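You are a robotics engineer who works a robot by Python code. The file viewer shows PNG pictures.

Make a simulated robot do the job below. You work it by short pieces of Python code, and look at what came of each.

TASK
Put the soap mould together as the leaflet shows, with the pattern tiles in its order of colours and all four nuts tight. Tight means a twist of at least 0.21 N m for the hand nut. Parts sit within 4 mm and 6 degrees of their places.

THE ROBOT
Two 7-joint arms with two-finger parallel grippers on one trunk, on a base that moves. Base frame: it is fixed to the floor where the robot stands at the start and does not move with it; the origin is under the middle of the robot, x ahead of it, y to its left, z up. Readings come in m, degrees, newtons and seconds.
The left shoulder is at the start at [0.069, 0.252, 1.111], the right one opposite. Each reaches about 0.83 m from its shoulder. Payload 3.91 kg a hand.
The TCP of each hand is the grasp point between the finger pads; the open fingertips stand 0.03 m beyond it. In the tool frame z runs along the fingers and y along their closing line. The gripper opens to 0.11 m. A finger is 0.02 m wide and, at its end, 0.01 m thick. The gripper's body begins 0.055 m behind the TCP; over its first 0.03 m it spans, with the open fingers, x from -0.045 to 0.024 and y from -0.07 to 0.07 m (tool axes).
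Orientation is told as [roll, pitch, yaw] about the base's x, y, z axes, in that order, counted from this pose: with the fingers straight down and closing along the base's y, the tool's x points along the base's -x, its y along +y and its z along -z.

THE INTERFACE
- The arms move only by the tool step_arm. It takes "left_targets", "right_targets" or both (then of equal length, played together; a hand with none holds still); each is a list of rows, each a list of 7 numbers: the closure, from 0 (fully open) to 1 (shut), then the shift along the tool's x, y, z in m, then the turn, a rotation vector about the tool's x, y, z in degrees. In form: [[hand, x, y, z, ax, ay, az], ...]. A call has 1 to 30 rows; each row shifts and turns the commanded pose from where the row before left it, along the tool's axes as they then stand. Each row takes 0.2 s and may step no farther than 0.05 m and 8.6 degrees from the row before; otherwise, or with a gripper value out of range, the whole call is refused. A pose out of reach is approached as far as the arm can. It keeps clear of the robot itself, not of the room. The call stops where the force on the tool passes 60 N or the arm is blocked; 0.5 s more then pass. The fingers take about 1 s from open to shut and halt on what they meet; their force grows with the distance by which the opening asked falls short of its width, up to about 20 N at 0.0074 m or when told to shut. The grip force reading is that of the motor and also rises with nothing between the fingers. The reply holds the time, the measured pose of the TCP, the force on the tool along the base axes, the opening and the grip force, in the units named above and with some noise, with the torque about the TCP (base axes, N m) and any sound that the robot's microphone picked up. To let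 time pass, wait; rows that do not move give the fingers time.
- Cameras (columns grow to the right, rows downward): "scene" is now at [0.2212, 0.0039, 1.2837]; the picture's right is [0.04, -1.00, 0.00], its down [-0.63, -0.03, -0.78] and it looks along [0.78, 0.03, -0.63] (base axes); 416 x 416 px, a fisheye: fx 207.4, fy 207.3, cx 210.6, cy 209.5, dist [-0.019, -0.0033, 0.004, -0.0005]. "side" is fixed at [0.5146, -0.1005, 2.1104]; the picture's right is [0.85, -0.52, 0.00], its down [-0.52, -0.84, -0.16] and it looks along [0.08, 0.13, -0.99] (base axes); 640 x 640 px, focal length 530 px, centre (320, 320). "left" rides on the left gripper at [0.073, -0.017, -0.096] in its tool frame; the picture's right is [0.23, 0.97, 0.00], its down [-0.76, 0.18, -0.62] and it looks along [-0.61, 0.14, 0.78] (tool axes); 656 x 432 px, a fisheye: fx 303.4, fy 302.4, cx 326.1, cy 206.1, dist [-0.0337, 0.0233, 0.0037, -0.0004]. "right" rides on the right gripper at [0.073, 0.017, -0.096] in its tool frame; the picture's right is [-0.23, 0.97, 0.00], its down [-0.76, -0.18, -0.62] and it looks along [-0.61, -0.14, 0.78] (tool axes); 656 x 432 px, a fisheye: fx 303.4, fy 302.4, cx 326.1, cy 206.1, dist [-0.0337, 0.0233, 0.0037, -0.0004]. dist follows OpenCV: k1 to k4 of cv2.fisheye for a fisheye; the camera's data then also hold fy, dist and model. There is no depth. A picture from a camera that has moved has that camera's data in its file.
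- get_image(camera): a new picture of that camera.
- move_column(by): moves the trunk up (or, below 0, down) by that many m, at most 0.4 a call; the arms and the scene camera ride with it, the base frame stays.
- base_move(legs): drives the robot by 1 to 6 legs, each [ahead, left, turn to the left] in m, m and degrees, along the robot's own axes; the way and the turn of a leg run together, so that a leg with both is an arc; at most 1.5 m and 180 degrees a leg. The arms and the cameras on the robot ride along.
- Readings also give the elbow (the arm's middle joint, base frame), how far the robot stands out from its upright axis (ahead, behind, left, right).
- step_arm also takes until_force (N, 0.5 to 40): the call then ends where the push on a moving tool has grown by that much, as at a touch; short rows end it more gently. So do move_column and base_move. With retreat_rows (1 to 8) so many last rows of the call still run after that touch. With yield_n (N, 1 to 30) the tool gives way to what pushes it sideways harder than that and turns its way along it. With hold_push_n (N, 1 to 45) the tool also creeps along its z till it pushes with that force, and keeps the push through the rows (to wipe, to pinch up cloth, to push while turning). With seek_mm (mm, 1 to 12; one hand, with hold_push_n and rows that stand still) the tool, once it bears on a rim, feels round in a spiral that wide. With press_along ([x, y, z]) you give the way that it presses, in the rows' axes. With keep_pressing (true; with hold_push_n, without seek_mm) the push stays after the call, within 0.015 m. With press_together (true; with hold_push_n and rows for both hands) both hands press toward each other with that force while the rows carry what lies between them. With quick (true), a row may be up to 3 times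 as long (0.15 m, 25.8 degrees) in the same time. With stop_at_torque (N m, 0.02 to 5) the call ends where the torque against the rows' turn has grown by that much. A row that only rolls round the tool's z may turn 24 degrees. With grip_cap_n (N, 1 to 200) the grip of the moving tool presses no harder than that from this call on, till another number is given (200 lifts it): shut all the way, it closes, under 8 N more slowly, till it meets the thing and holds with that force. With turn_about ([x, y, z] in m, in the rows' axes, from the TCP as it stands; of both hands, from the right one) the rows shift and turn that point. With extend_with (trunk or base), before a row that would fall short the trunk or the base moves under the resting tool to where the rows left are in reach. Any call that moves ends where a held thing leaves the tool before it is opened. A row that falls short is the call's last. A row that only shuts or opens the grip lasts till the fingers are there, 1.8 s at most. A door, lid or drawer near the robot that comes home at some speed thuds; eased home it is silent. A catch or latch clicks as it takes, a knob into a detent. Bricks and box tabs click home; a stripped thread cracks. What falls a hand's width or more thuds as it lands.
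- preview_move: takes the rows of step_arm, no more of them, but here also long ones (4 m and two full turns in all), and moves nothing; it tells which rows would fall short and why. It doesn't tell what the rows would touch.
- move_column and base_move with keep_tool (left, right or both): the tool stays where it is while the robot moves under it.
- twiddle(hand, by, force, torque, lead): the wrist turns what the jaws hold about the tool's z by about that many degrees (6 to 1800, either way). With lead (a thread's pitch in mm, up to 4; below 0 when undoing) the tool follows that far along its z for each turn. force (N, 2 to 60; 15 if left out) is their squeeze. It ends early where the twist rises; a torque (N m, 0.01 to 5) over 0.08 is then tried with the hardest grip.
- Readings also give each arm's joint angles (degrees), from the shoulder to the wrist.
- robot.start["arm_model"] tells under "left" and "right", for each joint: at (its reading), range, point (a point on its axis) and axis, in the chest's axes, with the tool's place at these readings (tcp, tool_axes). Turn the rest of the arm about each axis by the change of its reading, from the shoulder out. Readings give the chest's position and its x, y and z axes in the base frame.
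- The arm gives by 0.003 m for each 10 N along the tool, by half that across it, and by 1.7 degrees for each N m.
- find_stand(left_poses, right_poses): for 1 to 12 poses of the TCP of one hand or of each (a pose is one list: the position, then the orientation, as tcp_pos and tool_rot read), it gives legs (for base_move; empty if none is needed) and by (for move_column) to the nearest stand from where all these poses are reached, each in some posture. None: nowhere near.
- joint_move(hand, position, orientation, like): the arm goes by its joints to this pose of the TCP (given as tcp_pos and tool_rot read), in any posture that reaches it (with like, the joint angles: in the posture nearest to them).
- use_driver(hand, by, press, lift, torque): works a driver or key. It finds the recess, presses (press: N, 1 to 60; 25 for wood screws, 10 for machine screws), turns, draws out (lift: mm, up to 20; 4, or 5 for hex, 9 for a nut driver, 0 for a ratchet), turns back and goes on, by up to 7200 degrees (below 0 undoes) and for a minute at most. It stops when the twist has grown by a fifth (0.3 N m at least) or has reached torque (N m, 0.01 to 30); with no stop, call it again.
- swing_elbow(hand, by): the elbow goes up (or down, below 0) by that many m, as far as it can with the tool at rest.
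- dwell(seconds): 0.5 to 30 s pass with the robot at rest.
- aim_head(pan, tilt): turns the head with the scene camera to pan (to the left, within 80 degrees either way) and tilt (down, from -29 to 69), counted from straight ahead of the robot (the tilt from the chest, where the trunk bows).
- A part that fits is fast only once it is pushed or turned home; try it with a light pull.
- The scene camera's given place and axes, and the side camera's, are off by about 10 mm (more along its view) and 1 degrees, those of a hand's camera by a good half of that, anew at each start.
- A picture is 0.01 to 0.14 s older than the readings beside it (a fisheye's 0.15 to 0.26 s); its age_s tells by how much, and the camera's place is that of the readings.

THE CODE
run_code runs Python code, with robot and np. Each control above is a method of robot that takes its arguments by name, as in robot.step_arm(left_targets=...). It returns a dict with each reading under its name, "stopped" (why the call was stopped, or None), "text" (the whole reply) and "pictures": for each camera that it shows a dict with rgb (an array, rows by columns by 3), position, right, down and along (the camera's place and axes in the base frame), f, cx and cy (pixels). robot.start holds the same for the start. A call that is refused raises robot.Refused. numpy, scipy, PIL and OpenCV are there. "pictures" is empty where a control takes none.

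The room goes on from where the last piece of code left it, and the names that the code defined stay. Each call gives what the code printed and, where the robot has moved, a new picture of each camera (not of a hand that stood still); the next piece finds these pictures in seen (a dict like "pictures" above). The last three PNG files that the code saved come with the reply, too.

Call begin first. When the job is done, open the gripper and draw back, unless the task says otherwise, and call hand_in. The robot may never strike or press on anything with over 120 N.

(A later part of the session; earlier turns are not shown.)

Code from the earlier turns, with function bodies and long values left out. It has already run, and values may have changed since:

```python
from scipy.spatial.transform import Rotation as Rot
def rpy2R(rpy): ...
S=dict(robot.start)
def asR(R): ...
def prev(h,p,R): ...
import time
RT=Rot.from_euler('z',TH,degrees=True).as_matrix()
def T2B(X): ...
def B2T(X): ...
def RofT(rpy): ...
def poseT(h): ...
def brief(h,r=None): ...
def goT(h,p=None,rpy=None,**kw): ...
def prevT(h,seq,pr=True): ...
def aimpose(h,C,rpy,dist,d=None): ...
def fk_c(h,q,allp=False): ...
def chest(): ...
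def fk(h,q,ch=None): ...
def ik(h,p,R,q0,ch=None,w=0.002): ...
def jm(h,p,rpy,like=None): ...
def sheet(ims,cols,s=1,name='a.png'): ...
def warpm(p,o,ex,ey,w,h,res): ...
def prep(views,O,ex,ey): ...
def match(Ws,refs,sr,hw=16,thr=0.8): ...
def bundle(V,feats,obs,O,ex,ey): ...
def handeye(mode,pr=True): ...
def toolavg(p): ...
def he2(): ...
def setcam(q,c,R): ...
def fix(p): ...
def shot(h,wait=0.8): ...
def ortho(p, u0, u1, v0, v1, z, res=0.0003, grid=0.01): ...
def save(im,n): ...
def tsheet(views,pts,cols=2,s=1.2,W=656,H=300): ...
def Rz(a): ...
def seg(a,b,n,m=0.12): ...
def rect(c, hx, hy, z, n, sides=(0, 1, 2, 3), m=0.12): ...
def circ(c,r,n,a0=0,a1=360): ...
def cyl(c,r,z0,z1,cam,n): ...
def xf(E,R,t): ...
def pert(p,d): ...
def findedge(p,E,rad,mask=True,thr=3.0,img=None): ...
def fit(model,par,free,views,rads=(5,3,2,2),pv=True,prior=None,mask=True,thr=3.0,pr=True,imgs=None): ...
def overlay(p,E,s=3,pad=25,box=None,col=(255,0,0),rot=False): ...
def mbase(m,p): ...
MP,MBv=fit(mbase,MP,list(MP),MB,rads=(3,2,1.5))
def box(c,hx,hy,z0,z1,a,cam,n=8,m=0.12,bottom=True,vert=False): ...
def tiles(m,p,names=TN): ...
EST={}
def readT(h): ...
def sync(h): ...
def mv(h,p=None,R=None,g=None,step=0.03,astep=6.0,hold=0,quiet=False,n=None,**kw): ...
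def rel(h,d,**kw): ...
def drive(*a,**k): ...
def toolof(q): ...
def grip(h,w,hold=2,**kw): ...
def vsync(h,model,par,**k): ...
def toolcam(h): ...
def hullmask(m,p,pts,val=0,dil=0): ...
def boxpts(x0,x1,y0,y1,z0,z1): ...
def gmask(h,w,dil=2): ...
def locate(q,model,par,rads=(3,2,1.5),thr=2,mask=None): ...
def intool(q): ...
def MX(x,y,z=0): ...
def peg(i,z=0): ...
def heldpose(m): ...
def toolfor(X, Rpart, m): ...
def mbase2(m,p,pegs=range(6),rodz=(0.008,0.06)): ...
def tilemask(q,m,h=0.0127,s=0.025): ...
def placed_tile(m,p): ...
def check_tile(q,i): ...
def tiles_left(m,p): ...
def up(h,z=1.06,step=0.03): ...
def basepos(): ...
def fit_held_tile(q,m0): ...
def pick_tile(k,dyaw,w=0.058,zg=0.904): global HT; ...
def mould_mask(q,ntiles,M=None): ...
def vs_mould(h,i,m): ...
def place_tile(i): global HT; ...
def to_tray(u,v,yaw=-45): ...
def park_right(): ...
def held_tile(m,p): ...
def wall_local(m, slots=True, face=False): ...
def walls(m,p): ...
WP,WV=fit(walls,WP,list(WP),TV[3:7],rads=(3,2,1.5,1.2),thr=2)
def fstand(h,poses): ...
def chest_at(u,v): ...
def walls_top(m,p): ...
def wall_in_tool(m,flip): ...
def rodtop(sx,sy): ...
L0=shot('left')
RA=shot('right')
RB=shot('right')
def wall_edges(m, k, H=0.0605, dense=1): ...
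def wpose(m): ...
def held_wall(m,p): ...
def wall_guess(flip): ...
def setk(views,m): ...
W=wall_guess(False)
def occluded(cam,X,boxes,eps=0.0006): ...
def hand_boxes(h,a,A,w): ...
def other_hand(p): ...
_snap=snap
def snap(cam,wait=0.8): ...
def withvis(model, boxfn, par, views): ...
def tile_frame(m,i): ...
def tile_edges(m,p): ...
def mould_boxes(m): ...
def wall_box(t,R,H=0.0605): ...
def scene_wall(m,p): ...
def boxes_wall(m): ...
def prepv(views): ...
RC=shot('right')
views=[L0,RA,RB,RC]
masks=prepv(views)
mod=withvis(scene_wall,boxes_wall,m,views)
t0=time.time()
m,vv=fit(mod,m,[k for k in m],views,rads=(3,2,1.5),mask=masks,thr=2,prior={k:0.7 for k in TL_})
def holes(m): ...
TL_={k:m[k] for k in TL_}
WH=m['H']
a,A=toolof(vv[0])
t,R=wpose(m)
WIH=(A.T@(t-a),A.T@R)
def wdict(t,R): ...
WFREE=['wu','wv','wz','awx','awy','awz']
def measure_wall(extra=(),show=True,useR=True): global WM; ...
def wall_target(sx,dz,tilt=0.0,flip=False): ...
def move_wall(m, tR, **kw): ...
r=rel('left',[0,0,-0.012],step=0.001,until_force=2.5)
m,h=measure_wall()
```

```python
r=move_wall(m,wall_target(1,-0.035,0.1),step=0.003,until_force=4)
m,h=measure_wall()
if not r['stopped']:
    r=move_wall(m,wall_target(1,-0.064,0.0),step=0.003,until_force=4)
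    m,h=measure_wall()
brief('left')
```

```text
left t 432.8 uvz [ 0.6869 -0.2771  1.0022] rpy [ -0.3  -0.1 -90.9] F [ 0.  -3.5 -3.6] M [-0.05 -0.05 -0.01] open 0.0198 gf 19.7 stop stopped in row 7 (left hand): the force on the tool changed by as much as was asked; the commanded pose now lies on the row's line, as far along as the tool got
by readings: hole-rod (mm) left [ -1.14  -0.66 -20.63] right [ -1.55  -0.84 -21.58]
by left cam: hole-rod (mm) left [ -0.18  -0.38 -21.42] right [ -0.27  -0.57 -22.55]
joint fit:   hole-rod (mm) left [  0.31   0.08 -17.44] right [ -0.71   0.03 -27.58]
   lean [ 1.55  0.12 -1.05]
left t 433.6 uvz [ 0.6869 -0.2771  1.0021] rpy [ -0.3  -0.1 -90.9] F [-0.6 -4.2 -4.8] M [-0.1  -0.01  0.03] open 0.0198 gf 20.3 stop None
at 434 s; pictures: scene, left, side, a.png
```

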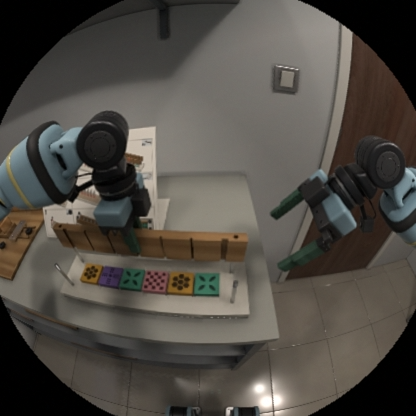

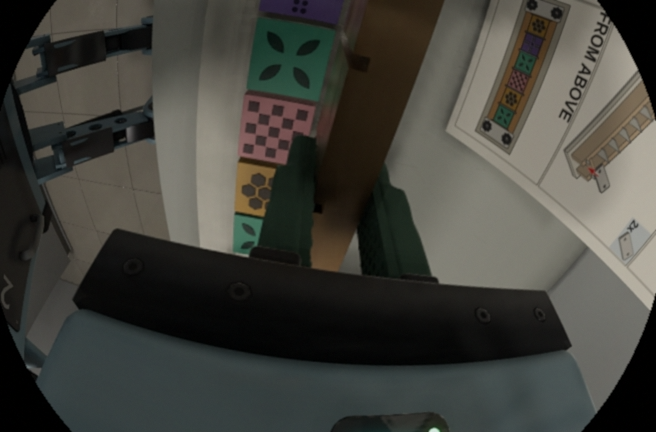

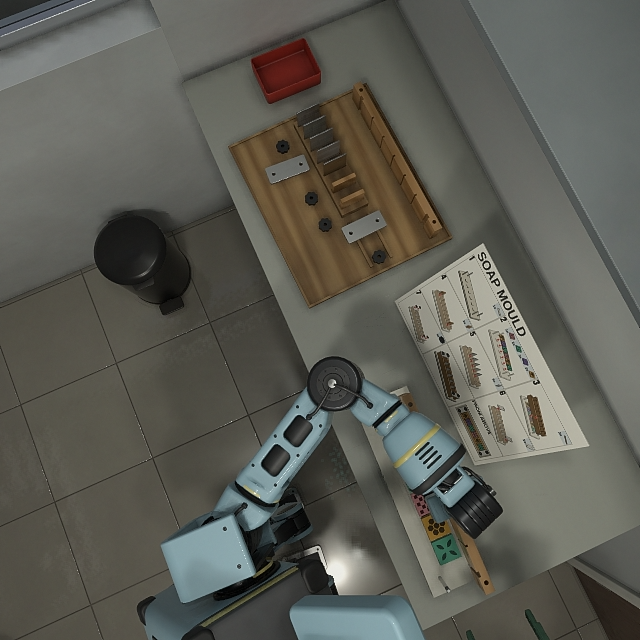

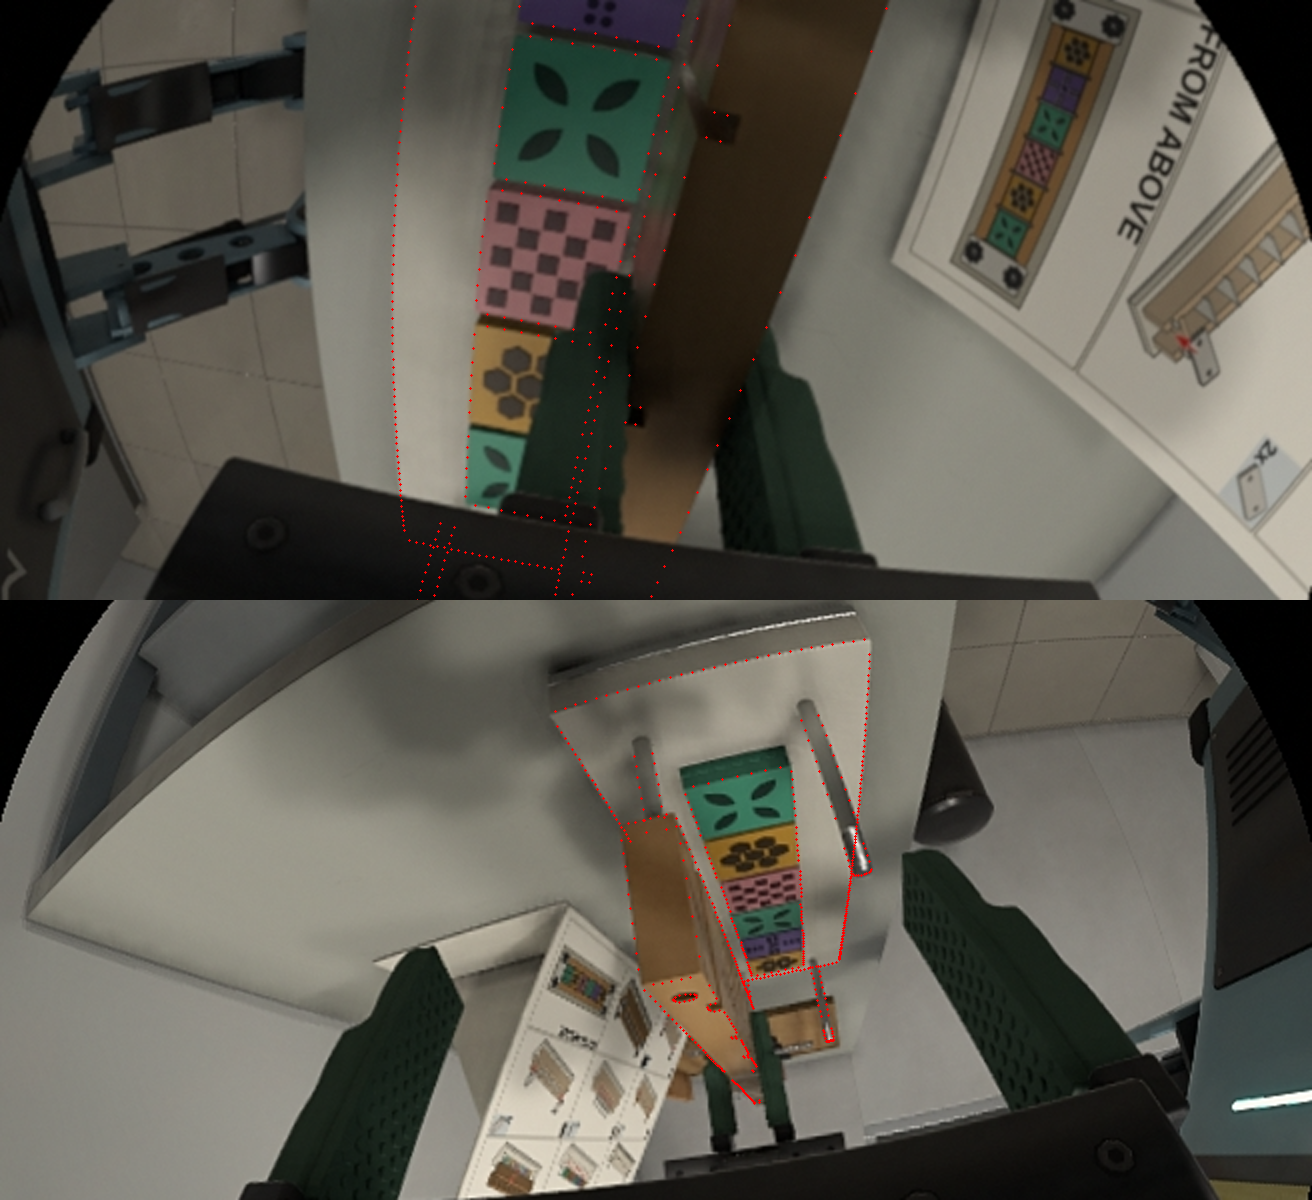

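```python
def measure_wall(extra=(),show=True):
    global WM,WIH
    Lq=shot('left');views=[Lq,shot('right',0)]+list(extra);masks=prepv(views)
    m=wdict(Lq['tp']+Lq['tR']@WIH[0],Lq['tR']@WIH[1]);setk(views,m);m0=dict(m)
    mod=withvis(scene_wall,boxes_wall,m,views)
    m,vv=fit(mod,m,WFREE,views,rads=(5,3,2,1.5),mask=masks,thr=2,pr=False,prior=dict(wu=1,wv=1,wz=1,awx=1,awy=0.2,awz=0.2))
    a,A=toolof(vv[0]);t,R=wpose(m);WIH=(A.T@(t-a),A.T@R)
    h=holes(m);print('   lean',np.round([m['awx'],m['awy'],m['awz']],2),'in hand',np.round(WIH[0]*1000,1),'F',np.round(B2T(S['left_contact_force']),1),'M',np.round(B2T(S['left_moment']),2))
    if show: sheet([overlay(p,mod(m,p),s=2,box=(0,0,656,300)) for p in vv[:2]],1,1,'a.png')
    WM=m;return m,h
m,h=measure_wall()
r=move_wall(m,wall_target(1,h[:,2].mean()/1000,0.0),n=5,until_force=8)
m,h=measure_wall()
```

```text
hole-rod (mm) left [  0.09   0.82 -16.54] right [ -0.5    0.82 -28.35]
   lean [ 1.81  0.13 -0.98] in hand [-0.7  0.  -7.1] F [ 0.2 -2.7 -3.7] M [-0.12 -0.06 -0.02]
left t 435.6 uvz [ 0.6878 -0.2762  1.0019] rpy [  0.   -1.4 -91. ] F [ 0.3 -0.2 -3.2] M [-0.    0.01  0.01] open 0.0198 gf 19.9 stop None
hole-rod (mm) left [  0.4    0.92 -19.75] right [ -0.42   0.75 -23.33]
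   lean [ 0.55 -0.05 -1.02] in hand [-0.7 -0.1 -7.6] F [ 1.4 -0.5 -3.4] M [-0.01 -0.02 -0.03]
at 436 s; pictures: scene, side, a.png
```

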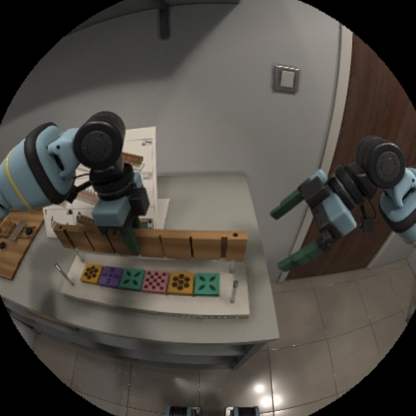

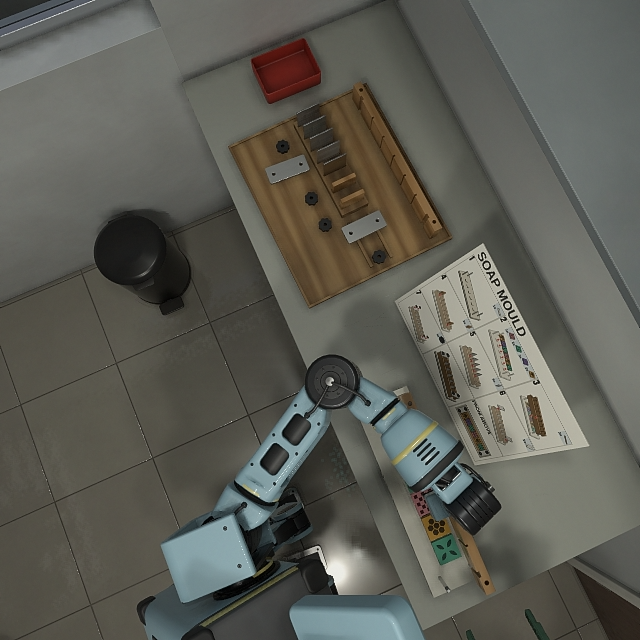

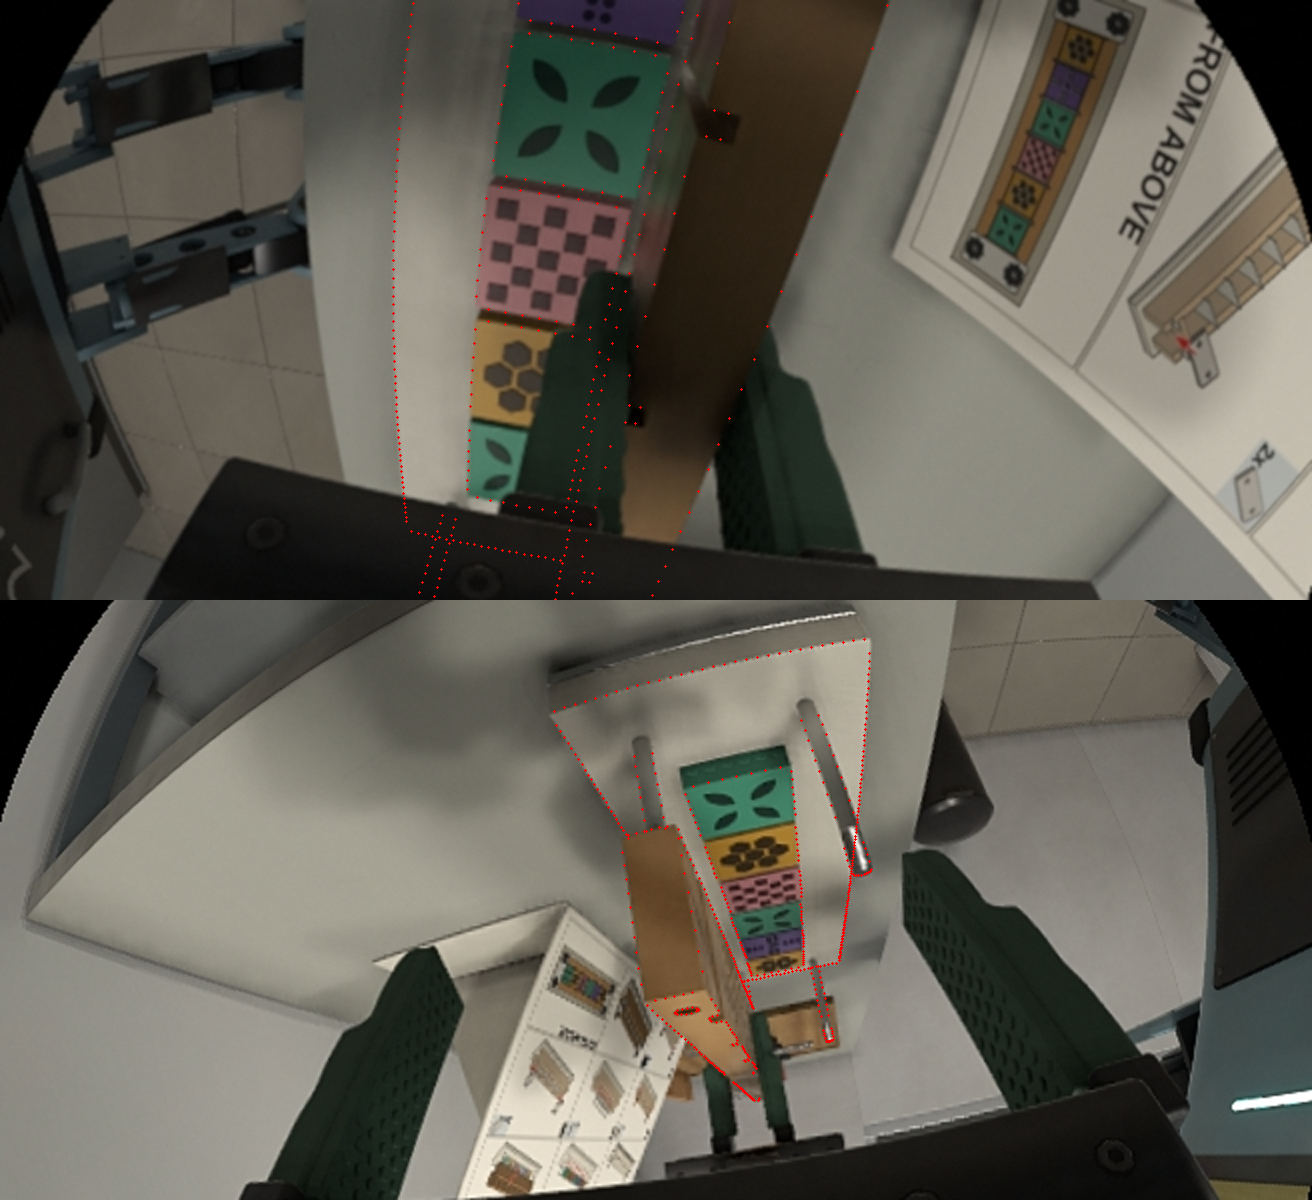

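```python
for it in range(6):
    z=h[:,2].mean()/1000
    t,R=wpose(m)
    r=rel('left',[0,0,-min(0.015,0.083+z+0.003)],step=0.002,until_force=5)
    m,h=measure_wall()
    if r['stopped'] or abs(m['awx'])>1.0 or h[:,2].max()<-82: break
```

```text
left t 438.4 uvz [ 0.6873 -0.2761  0.9873] rpy [  0.   -1.4 -91. ] F [ 0.3 -0.6 -2.6] M [ 0.01  0.02 -0.04] open 0.0198 gf 20.3 stop None
hole-rod (mm) left [  0.26   0.85 -35.68] right [ -0.64   0.67 -38.86]
   lean [ 0.49 -0.08 -1.03] in hand [-0.7  0.  -7.3] F [ 0.6 -0.6 -3.6] M [-0.01 -0.    0.02]
left t 441.1 uvz [ 0.6876 -0.2752  0.9709] rpy [  0.   -1.7 -91. ] F [-0.4 -2.2 -2.9] M [-0.16 -0.01  0.02] open 0.0198 gf 20.6 stop None
hole-rod (mm) left [ -0.21   0.82 -51.85] right [ -0.84   0.64 -52.16]
   lean [ 0.05 -0.1  -0.99] in hand [-0.6 -0.1 -7.8] F [ 1.4 -2.4 -2.8] M [-0.16 -0.04  0.  ]
left t 443.9 uvz [ 0.6874 -0.276   0.9615] rpy [ -0.1  -1.4 -90.9] F [ 0.4 -0.8 -3.7] M [-0.    0.01  0.  ] open 0.0198 gf 20.2 stop stopped in row 7 (left hand): the force on the tool changed by as much as was asked; the commanded pose now lies on the row's line, as far along as the tool got
hole-rod (mm) left [ -0.23   1.07 -61.31] right [ -0.9    0.89 -63.91]
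   lean [ 0.4   0.24 -0.99] in hand [-0.5 -0.  -7.6] F [ 0.5  0.7 -2.5] M [-0.02 -0.01  0.02]
at 445 s; pictures: scene, left, side, a.png
```

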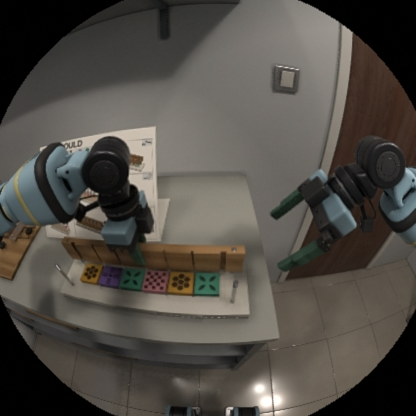

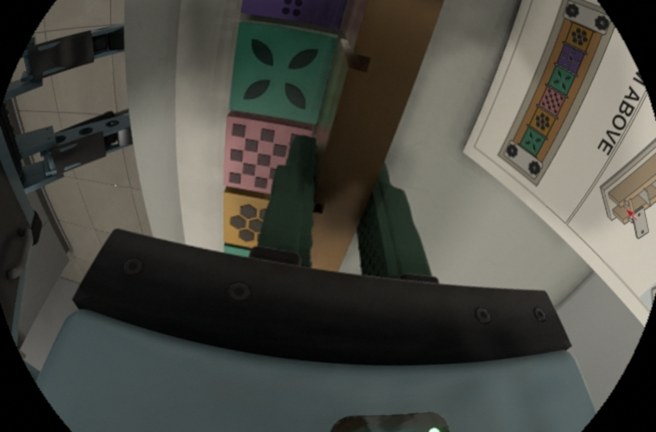

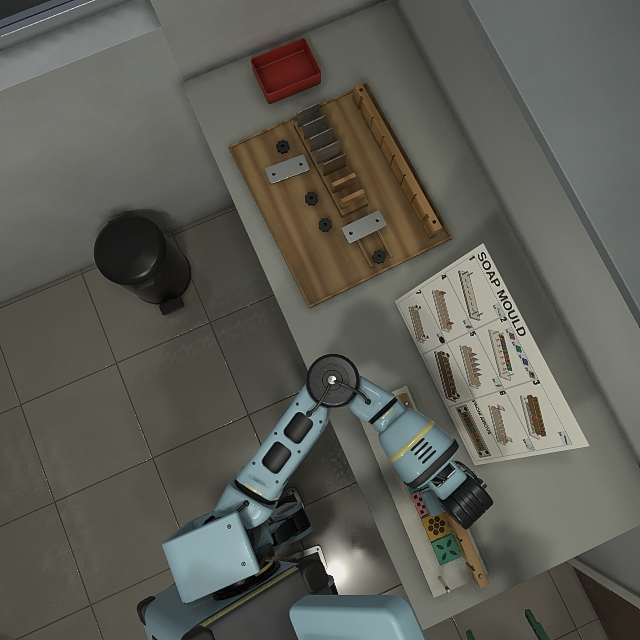

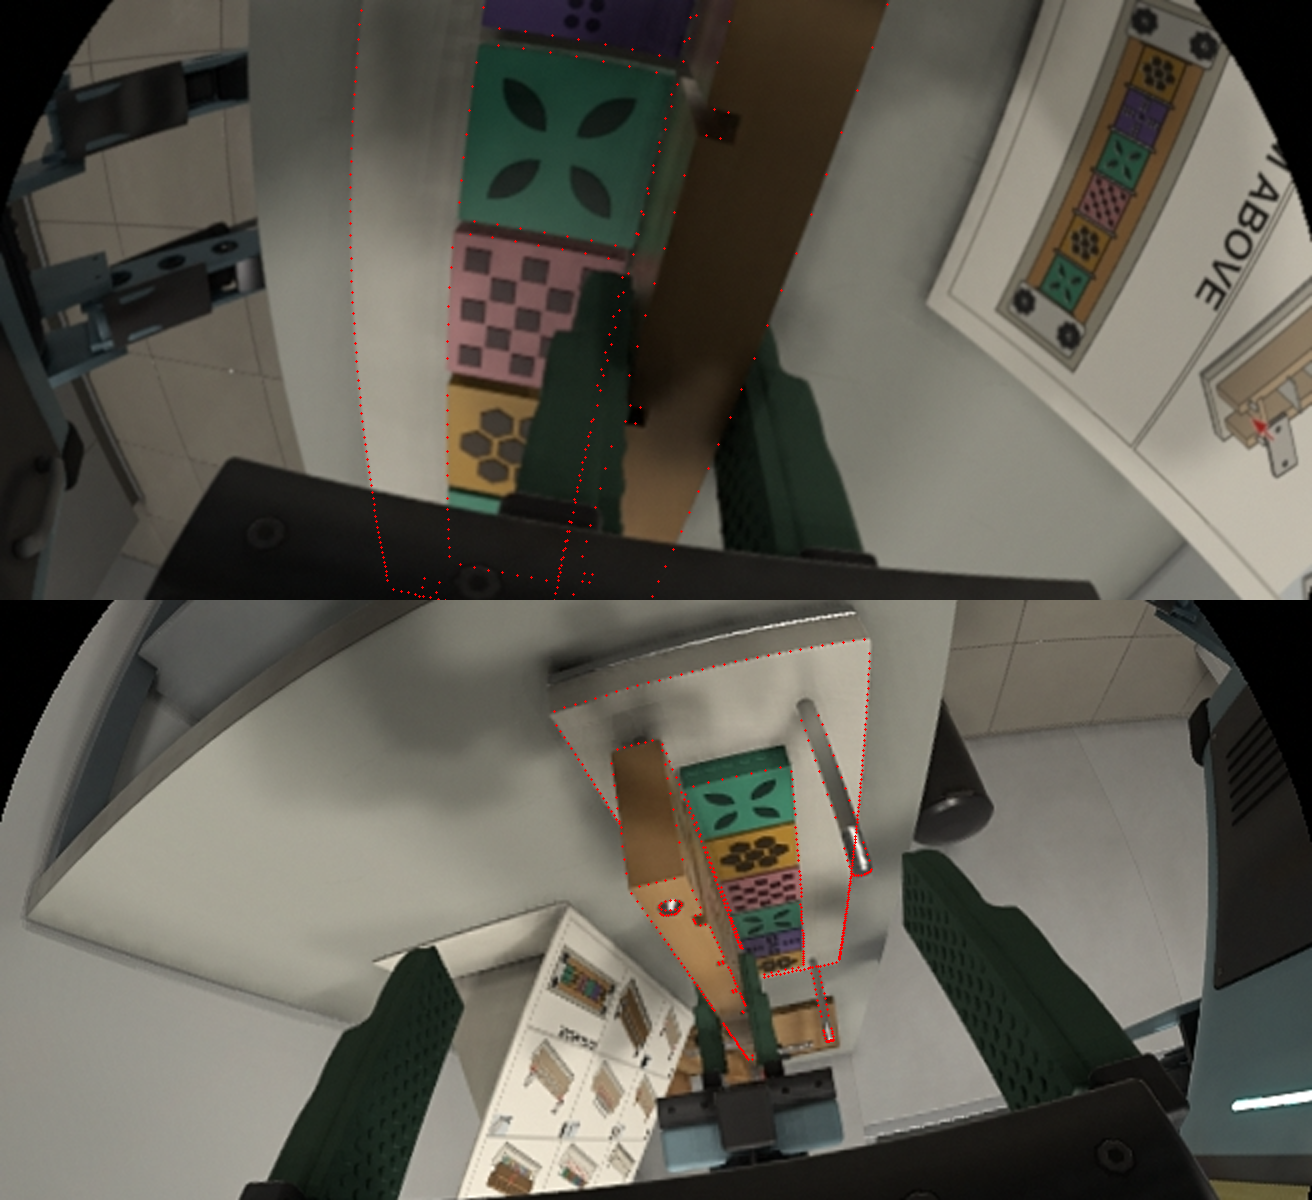

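```python
r=rel('left',[0.0007,-0.0004,-0.004],step=0.002,until_force=6)
m,h=measure_wall()
for it in range(4):
    z=h[:,2].mean()/1000
    r=rel('left',[0,0,-(0.083+z+0.003)],step=0.002,until_force=7)
    m,h=measure_wall()
    if abs(m['awx'])>1.0 or h[:,2].max()<-82: break
```

```text
left t 445.7 uvz [ 0.6884 -0.2763  0.9584] rpy [  0.   -1.4 -91. ] F [ 0.  -0.1 -3. ] M [-0.04  0.    0.02] open 0.0198 gf 20.2 stop None
hole-rod (mm) left [ -0.38   0.77 -64.74] right [ -1.22   0.59 -66.94]
   lean [ 0.34  0.65 -1.02] in hand [-0.8  0.  -7.4] F [-0.4 -0.4 -2.2] M [ 0.01 -0.02 -0.04]
left t 449.5 uvz [ 0.688  -0.2759  0.9408] rpy [ -0.2  -1.7 -90.9] F [ 1.  -0.6 -2.3] M [-0.15 -0.03  0.02] open 0.0198 gf 20.1 stop stopped in row 11 (left hand): the force on the tool changed by as much as was asked; the commanded pose now lies on the row's line, as far along as the tool got
hole-rod (mm) left [  0.12   0.5  -82.19] right [ -0.56   0.31 -82.25]
   lean [ 0.01  0.41 -1.  ] in hand [-0.6 -0.1 -7.7] F [ 0.5 -0.2 -2.7] M [-0.16  0.01  0.  ]
at 450 s; pictures: scene, left, side, a.png
```

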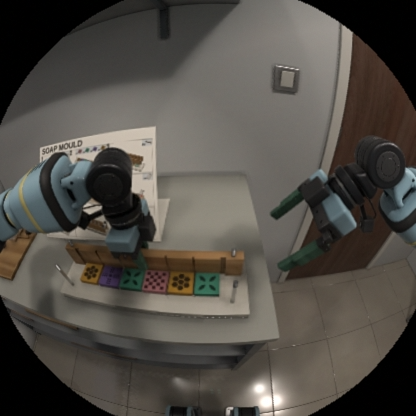

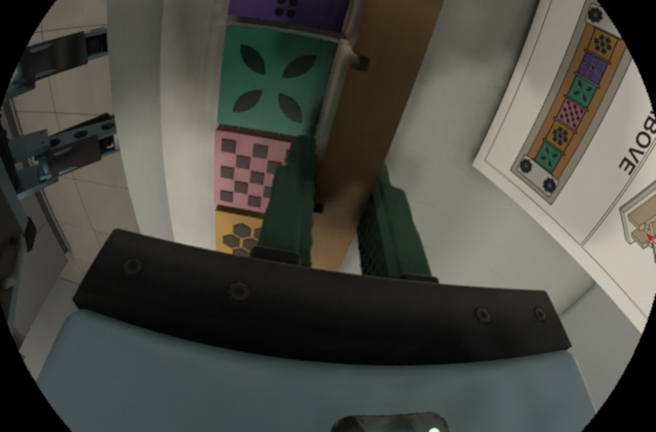

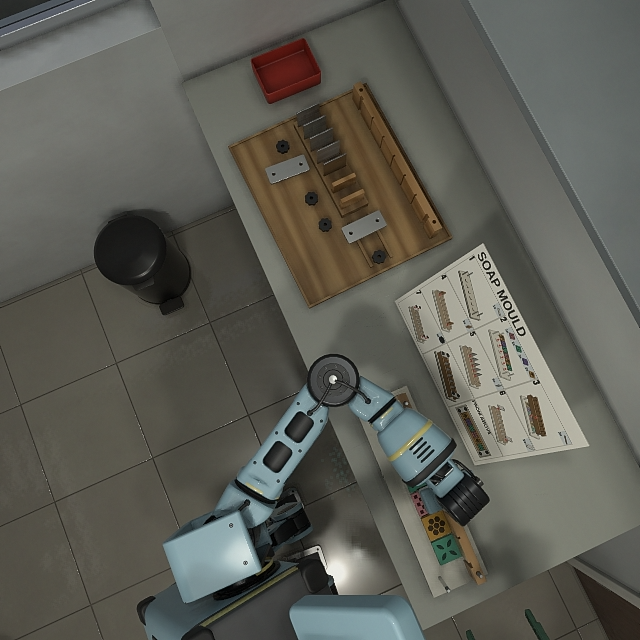

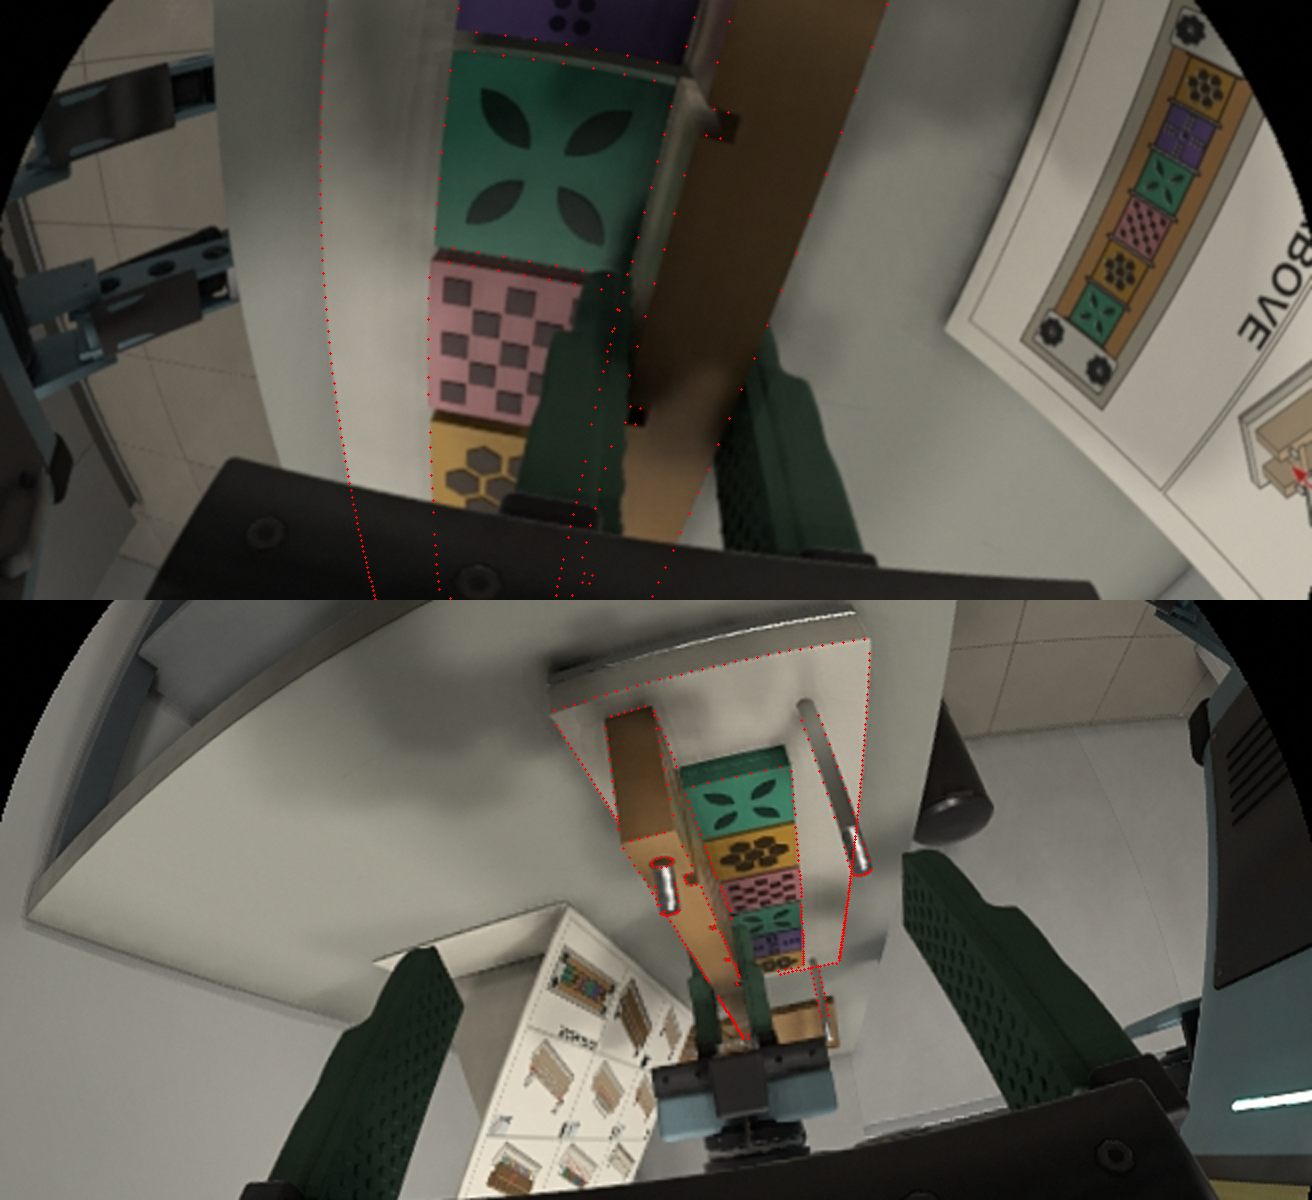

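```python
grip('left',0.03)
sync('left');rel('left',[0,0,0.06],step=0.01)
Lq=shot('left');views=[Lq,shot('right',0)];masks=prepv(views);m=dict(WM);setk(views,m)
mod=withvis(scene_wall,boxes_wall,m,views)
m,vv=fit(mod,m,WFREE,views,rads=(3,2,1.5),mask=masks,thr=2);holes(m)
WFAR=dict(m)
sheet([overlay(p,mod(m,p),s=2,box=(0,0,656,300)) for p in vv[:2]],1,1,'a.png')
```

```text
left t 451.2 uvz [ 0.6881 -0.2759  0.9408] rpy [ -0.2  -1.6 -90.9] F [ 0.2 -1.  -0.4] M [ 0.    0.   -0.04] open 0.0298 gf 0.1 stop None
left t 452.8 uvz [ 0.6871 -0.2774  1.0014] rpy [ -0.1  -1.6 -91. ] F [0.9 0.7 0. ] M [-0.04 -0.04  0.03] open 0.0298 gf 0.0 stop None
{'wu': 688.19, 'wv': -276.13, 'wz': 949.27, 'awx': -0.04, 'awy': -0.53, 'awz': -1.04} n [224, 554] med px [0.15, 0.25]
 view shifts mm [[0.3, 1.1, -0.0], [0.8, 0.3, -0.2]]
hole-rod (mm) left [  1.08   0.25 -82.37] right [  0.1    0.06 -82.13]
at 454 s; pictures: scene, left, side, a.png
```

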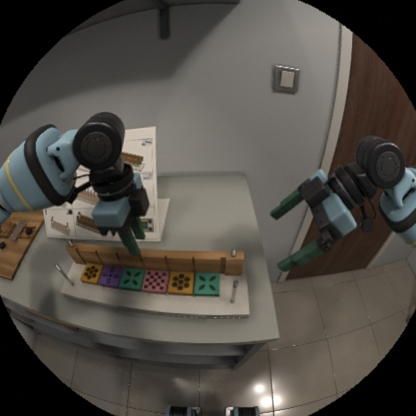

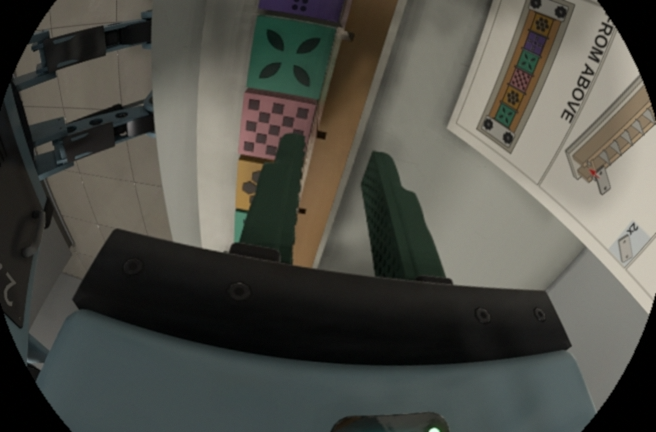

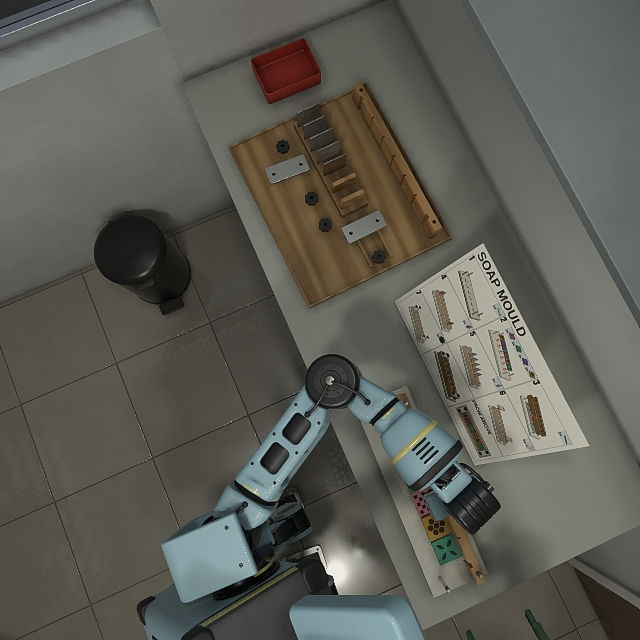

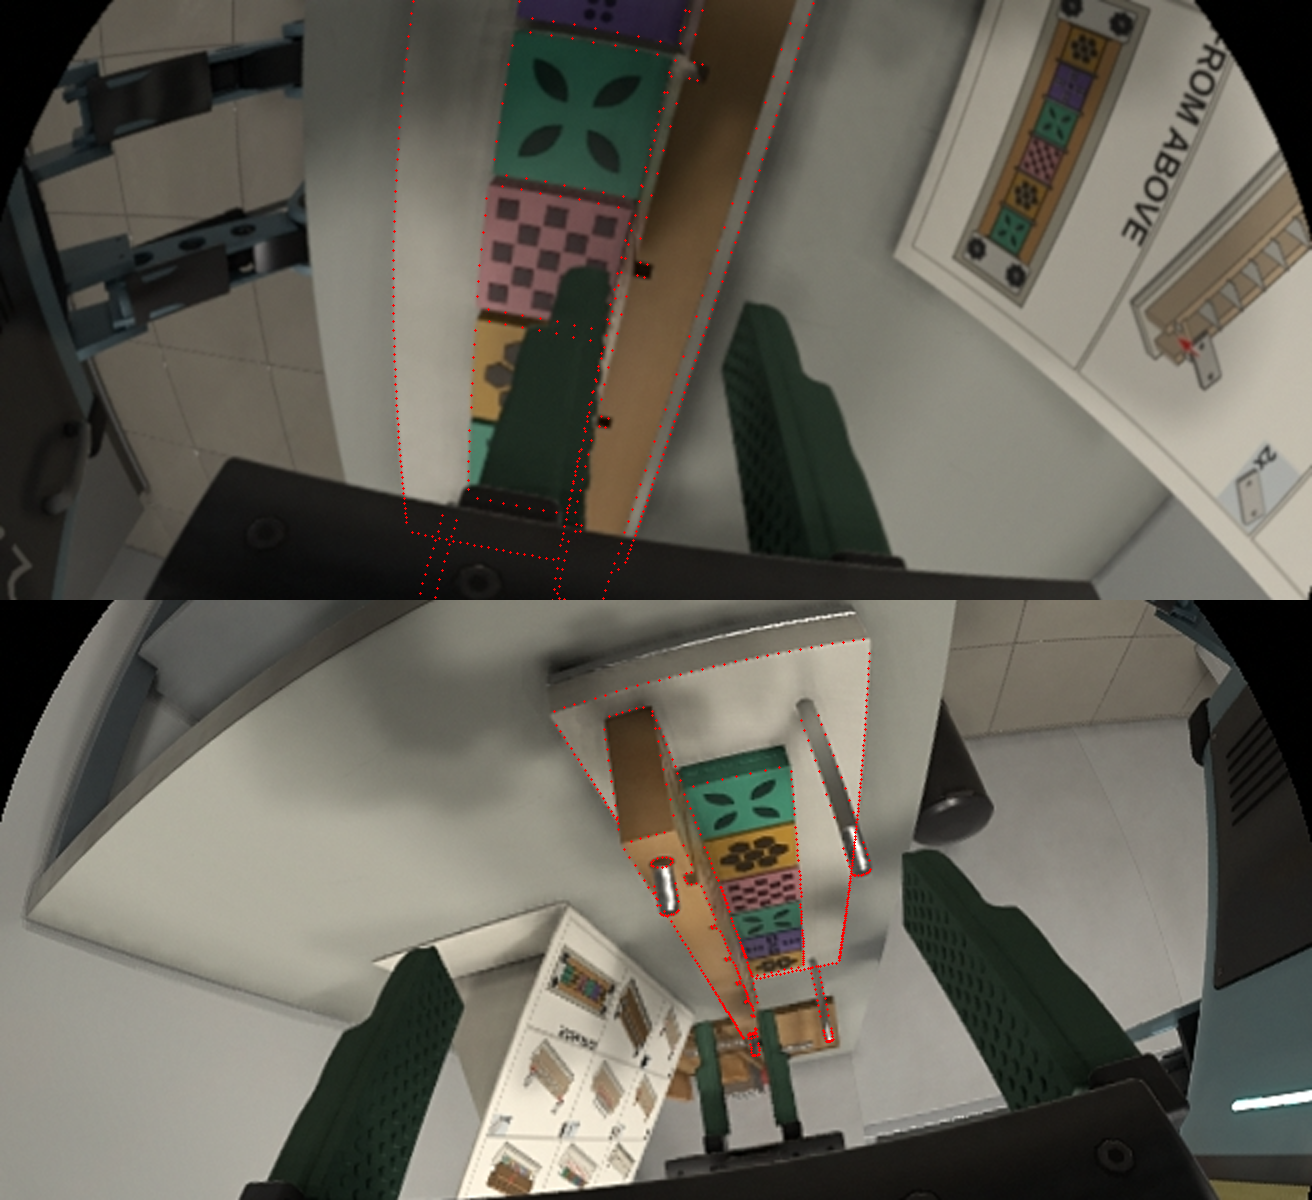

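```python
def park_right():
    sync('right');up('right',1.09);b=basepos();mv('right',[b[0]+0.42,b[1]-0.33,1.10],[0,-15,30],astep=8,quiet=True)
mv('right',[0.66,-0.66,1.06],[0,-30,70],quiet=True);park_right()
to_tray(0.20,0.15,0);drive(0.245,0.17)
k='2';c=np.array([WP['u'+k],WP['v'+k],0]);yaw=WP['a'+k]+90
prevT('left',[([0.80,0.42,1.06],[0,0,30]),(c+[0,0,1.03],[0,0,yaw]),(c+[0,0,0.9225],[0,0,yaw])])
```

```text
base uv [0.1944 0.153 ] -8.2 stop None t 466.1
base uv [0.2449 0.1728] -8.1 stop None t 467.4
every row is in reach
at 467 s; pictures: scene, right, left, side
```

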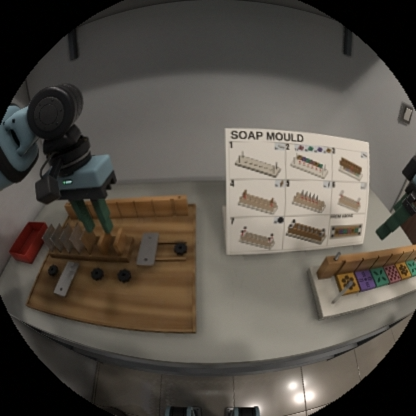

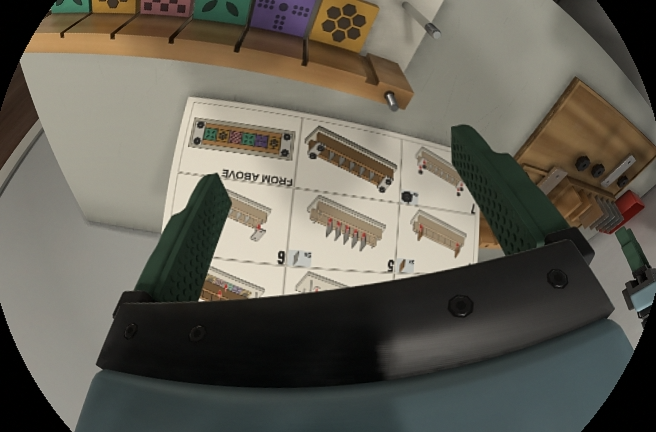

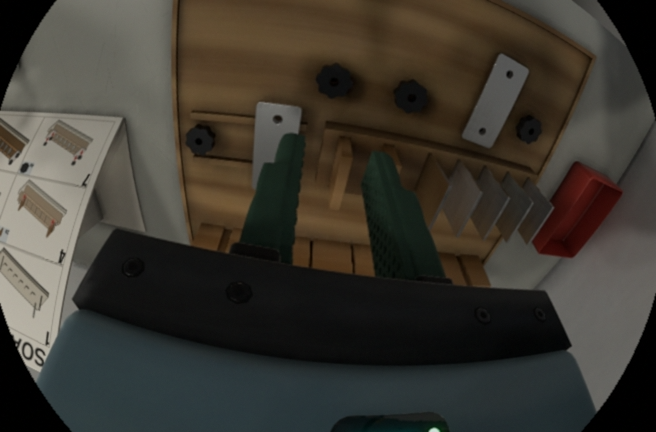

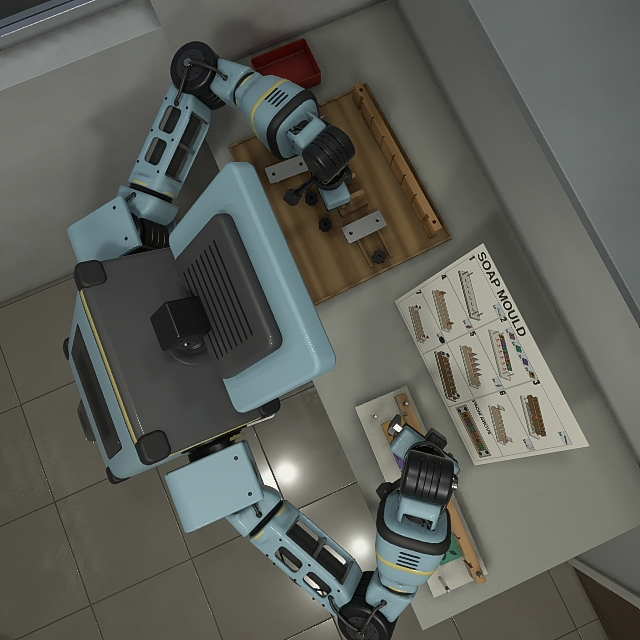

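```python
mv('left',[0.80,0.42,1.05],[0,0,30],g=1-0.032/0.11,astep=8,quiet=True);mv('left',c+[0,0,1.03],[0,0,yaw],astep=8,quiet=True)
mv('left',c+[0,0,0.975],step=0.02)
v=vsync('left',walls_top,WP,rads=(5,3,2,1.5))
save(overlay(v,walls_top(WP,v),s=2,box=(0,0,656,300)),'a.png');print((EST['left'][0]-c)*1000)
assert np.linalg.norm(EST['left'][0][:2]-c[:2])<0.003
mv('left',c+[0,0,0.965],[0,0,yaw],quiet=True)
r=mv('left',c+[0,0,0.9225],step=0.005,until_force=4)
assert not r['stopped']
r=grip('left',0,hold=3)
q=shot('left');G2pose=(q['tp'],q['tR'])
save(overlay(q,walls_top(WP,q),s=2,box=(0,0,656,300)),'b.png')
rel('left',[0,0,0.015],step=0.004,hold=4)
```

```text
left t 471.9 uvz [0.9185 0.447  0.976 ] rpy [-0.1  0.1 93.2] F [ 0.6 -0.5 -0.6] M [-0.    0.01 -0.03] open 0.0321 gf 0.1 stop None
{} n [45] med px [0.38]
 vis-est mm [-0.12 -1.85  1.49] vis rpy [-0.12  0.13 93.19]
[ -0.1227  -1.8541 976.4933]
left t 475.7 uvz [0.92   0.4504 0.9236] rpy [-0.2 -0.2 93.2] F [-0.   0.2 -0.6] M [0.03 0.02 0.  ] open 0.0321 gf 0.0 stop None
left t 476.8 uvz [0.9198 0.4505 0.9235] rpy [-0.2 -0.2 93.2] F [-0.2  0.1 -0.6] M [0.01 0.06 0.01] open 0.0199 gf 19.7 stop None
left t 479.3 uvz [0.9196 0.4495 0.9386] rpy [-0.2 -0.2 93.2] F [ 0.3 -0.1 -4. ] M [-0.02 -0.01  0.01] open 0.0199 gf 20.1 stop None
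at 479 s; pictures: scene, left, side, a.png, b.png
```

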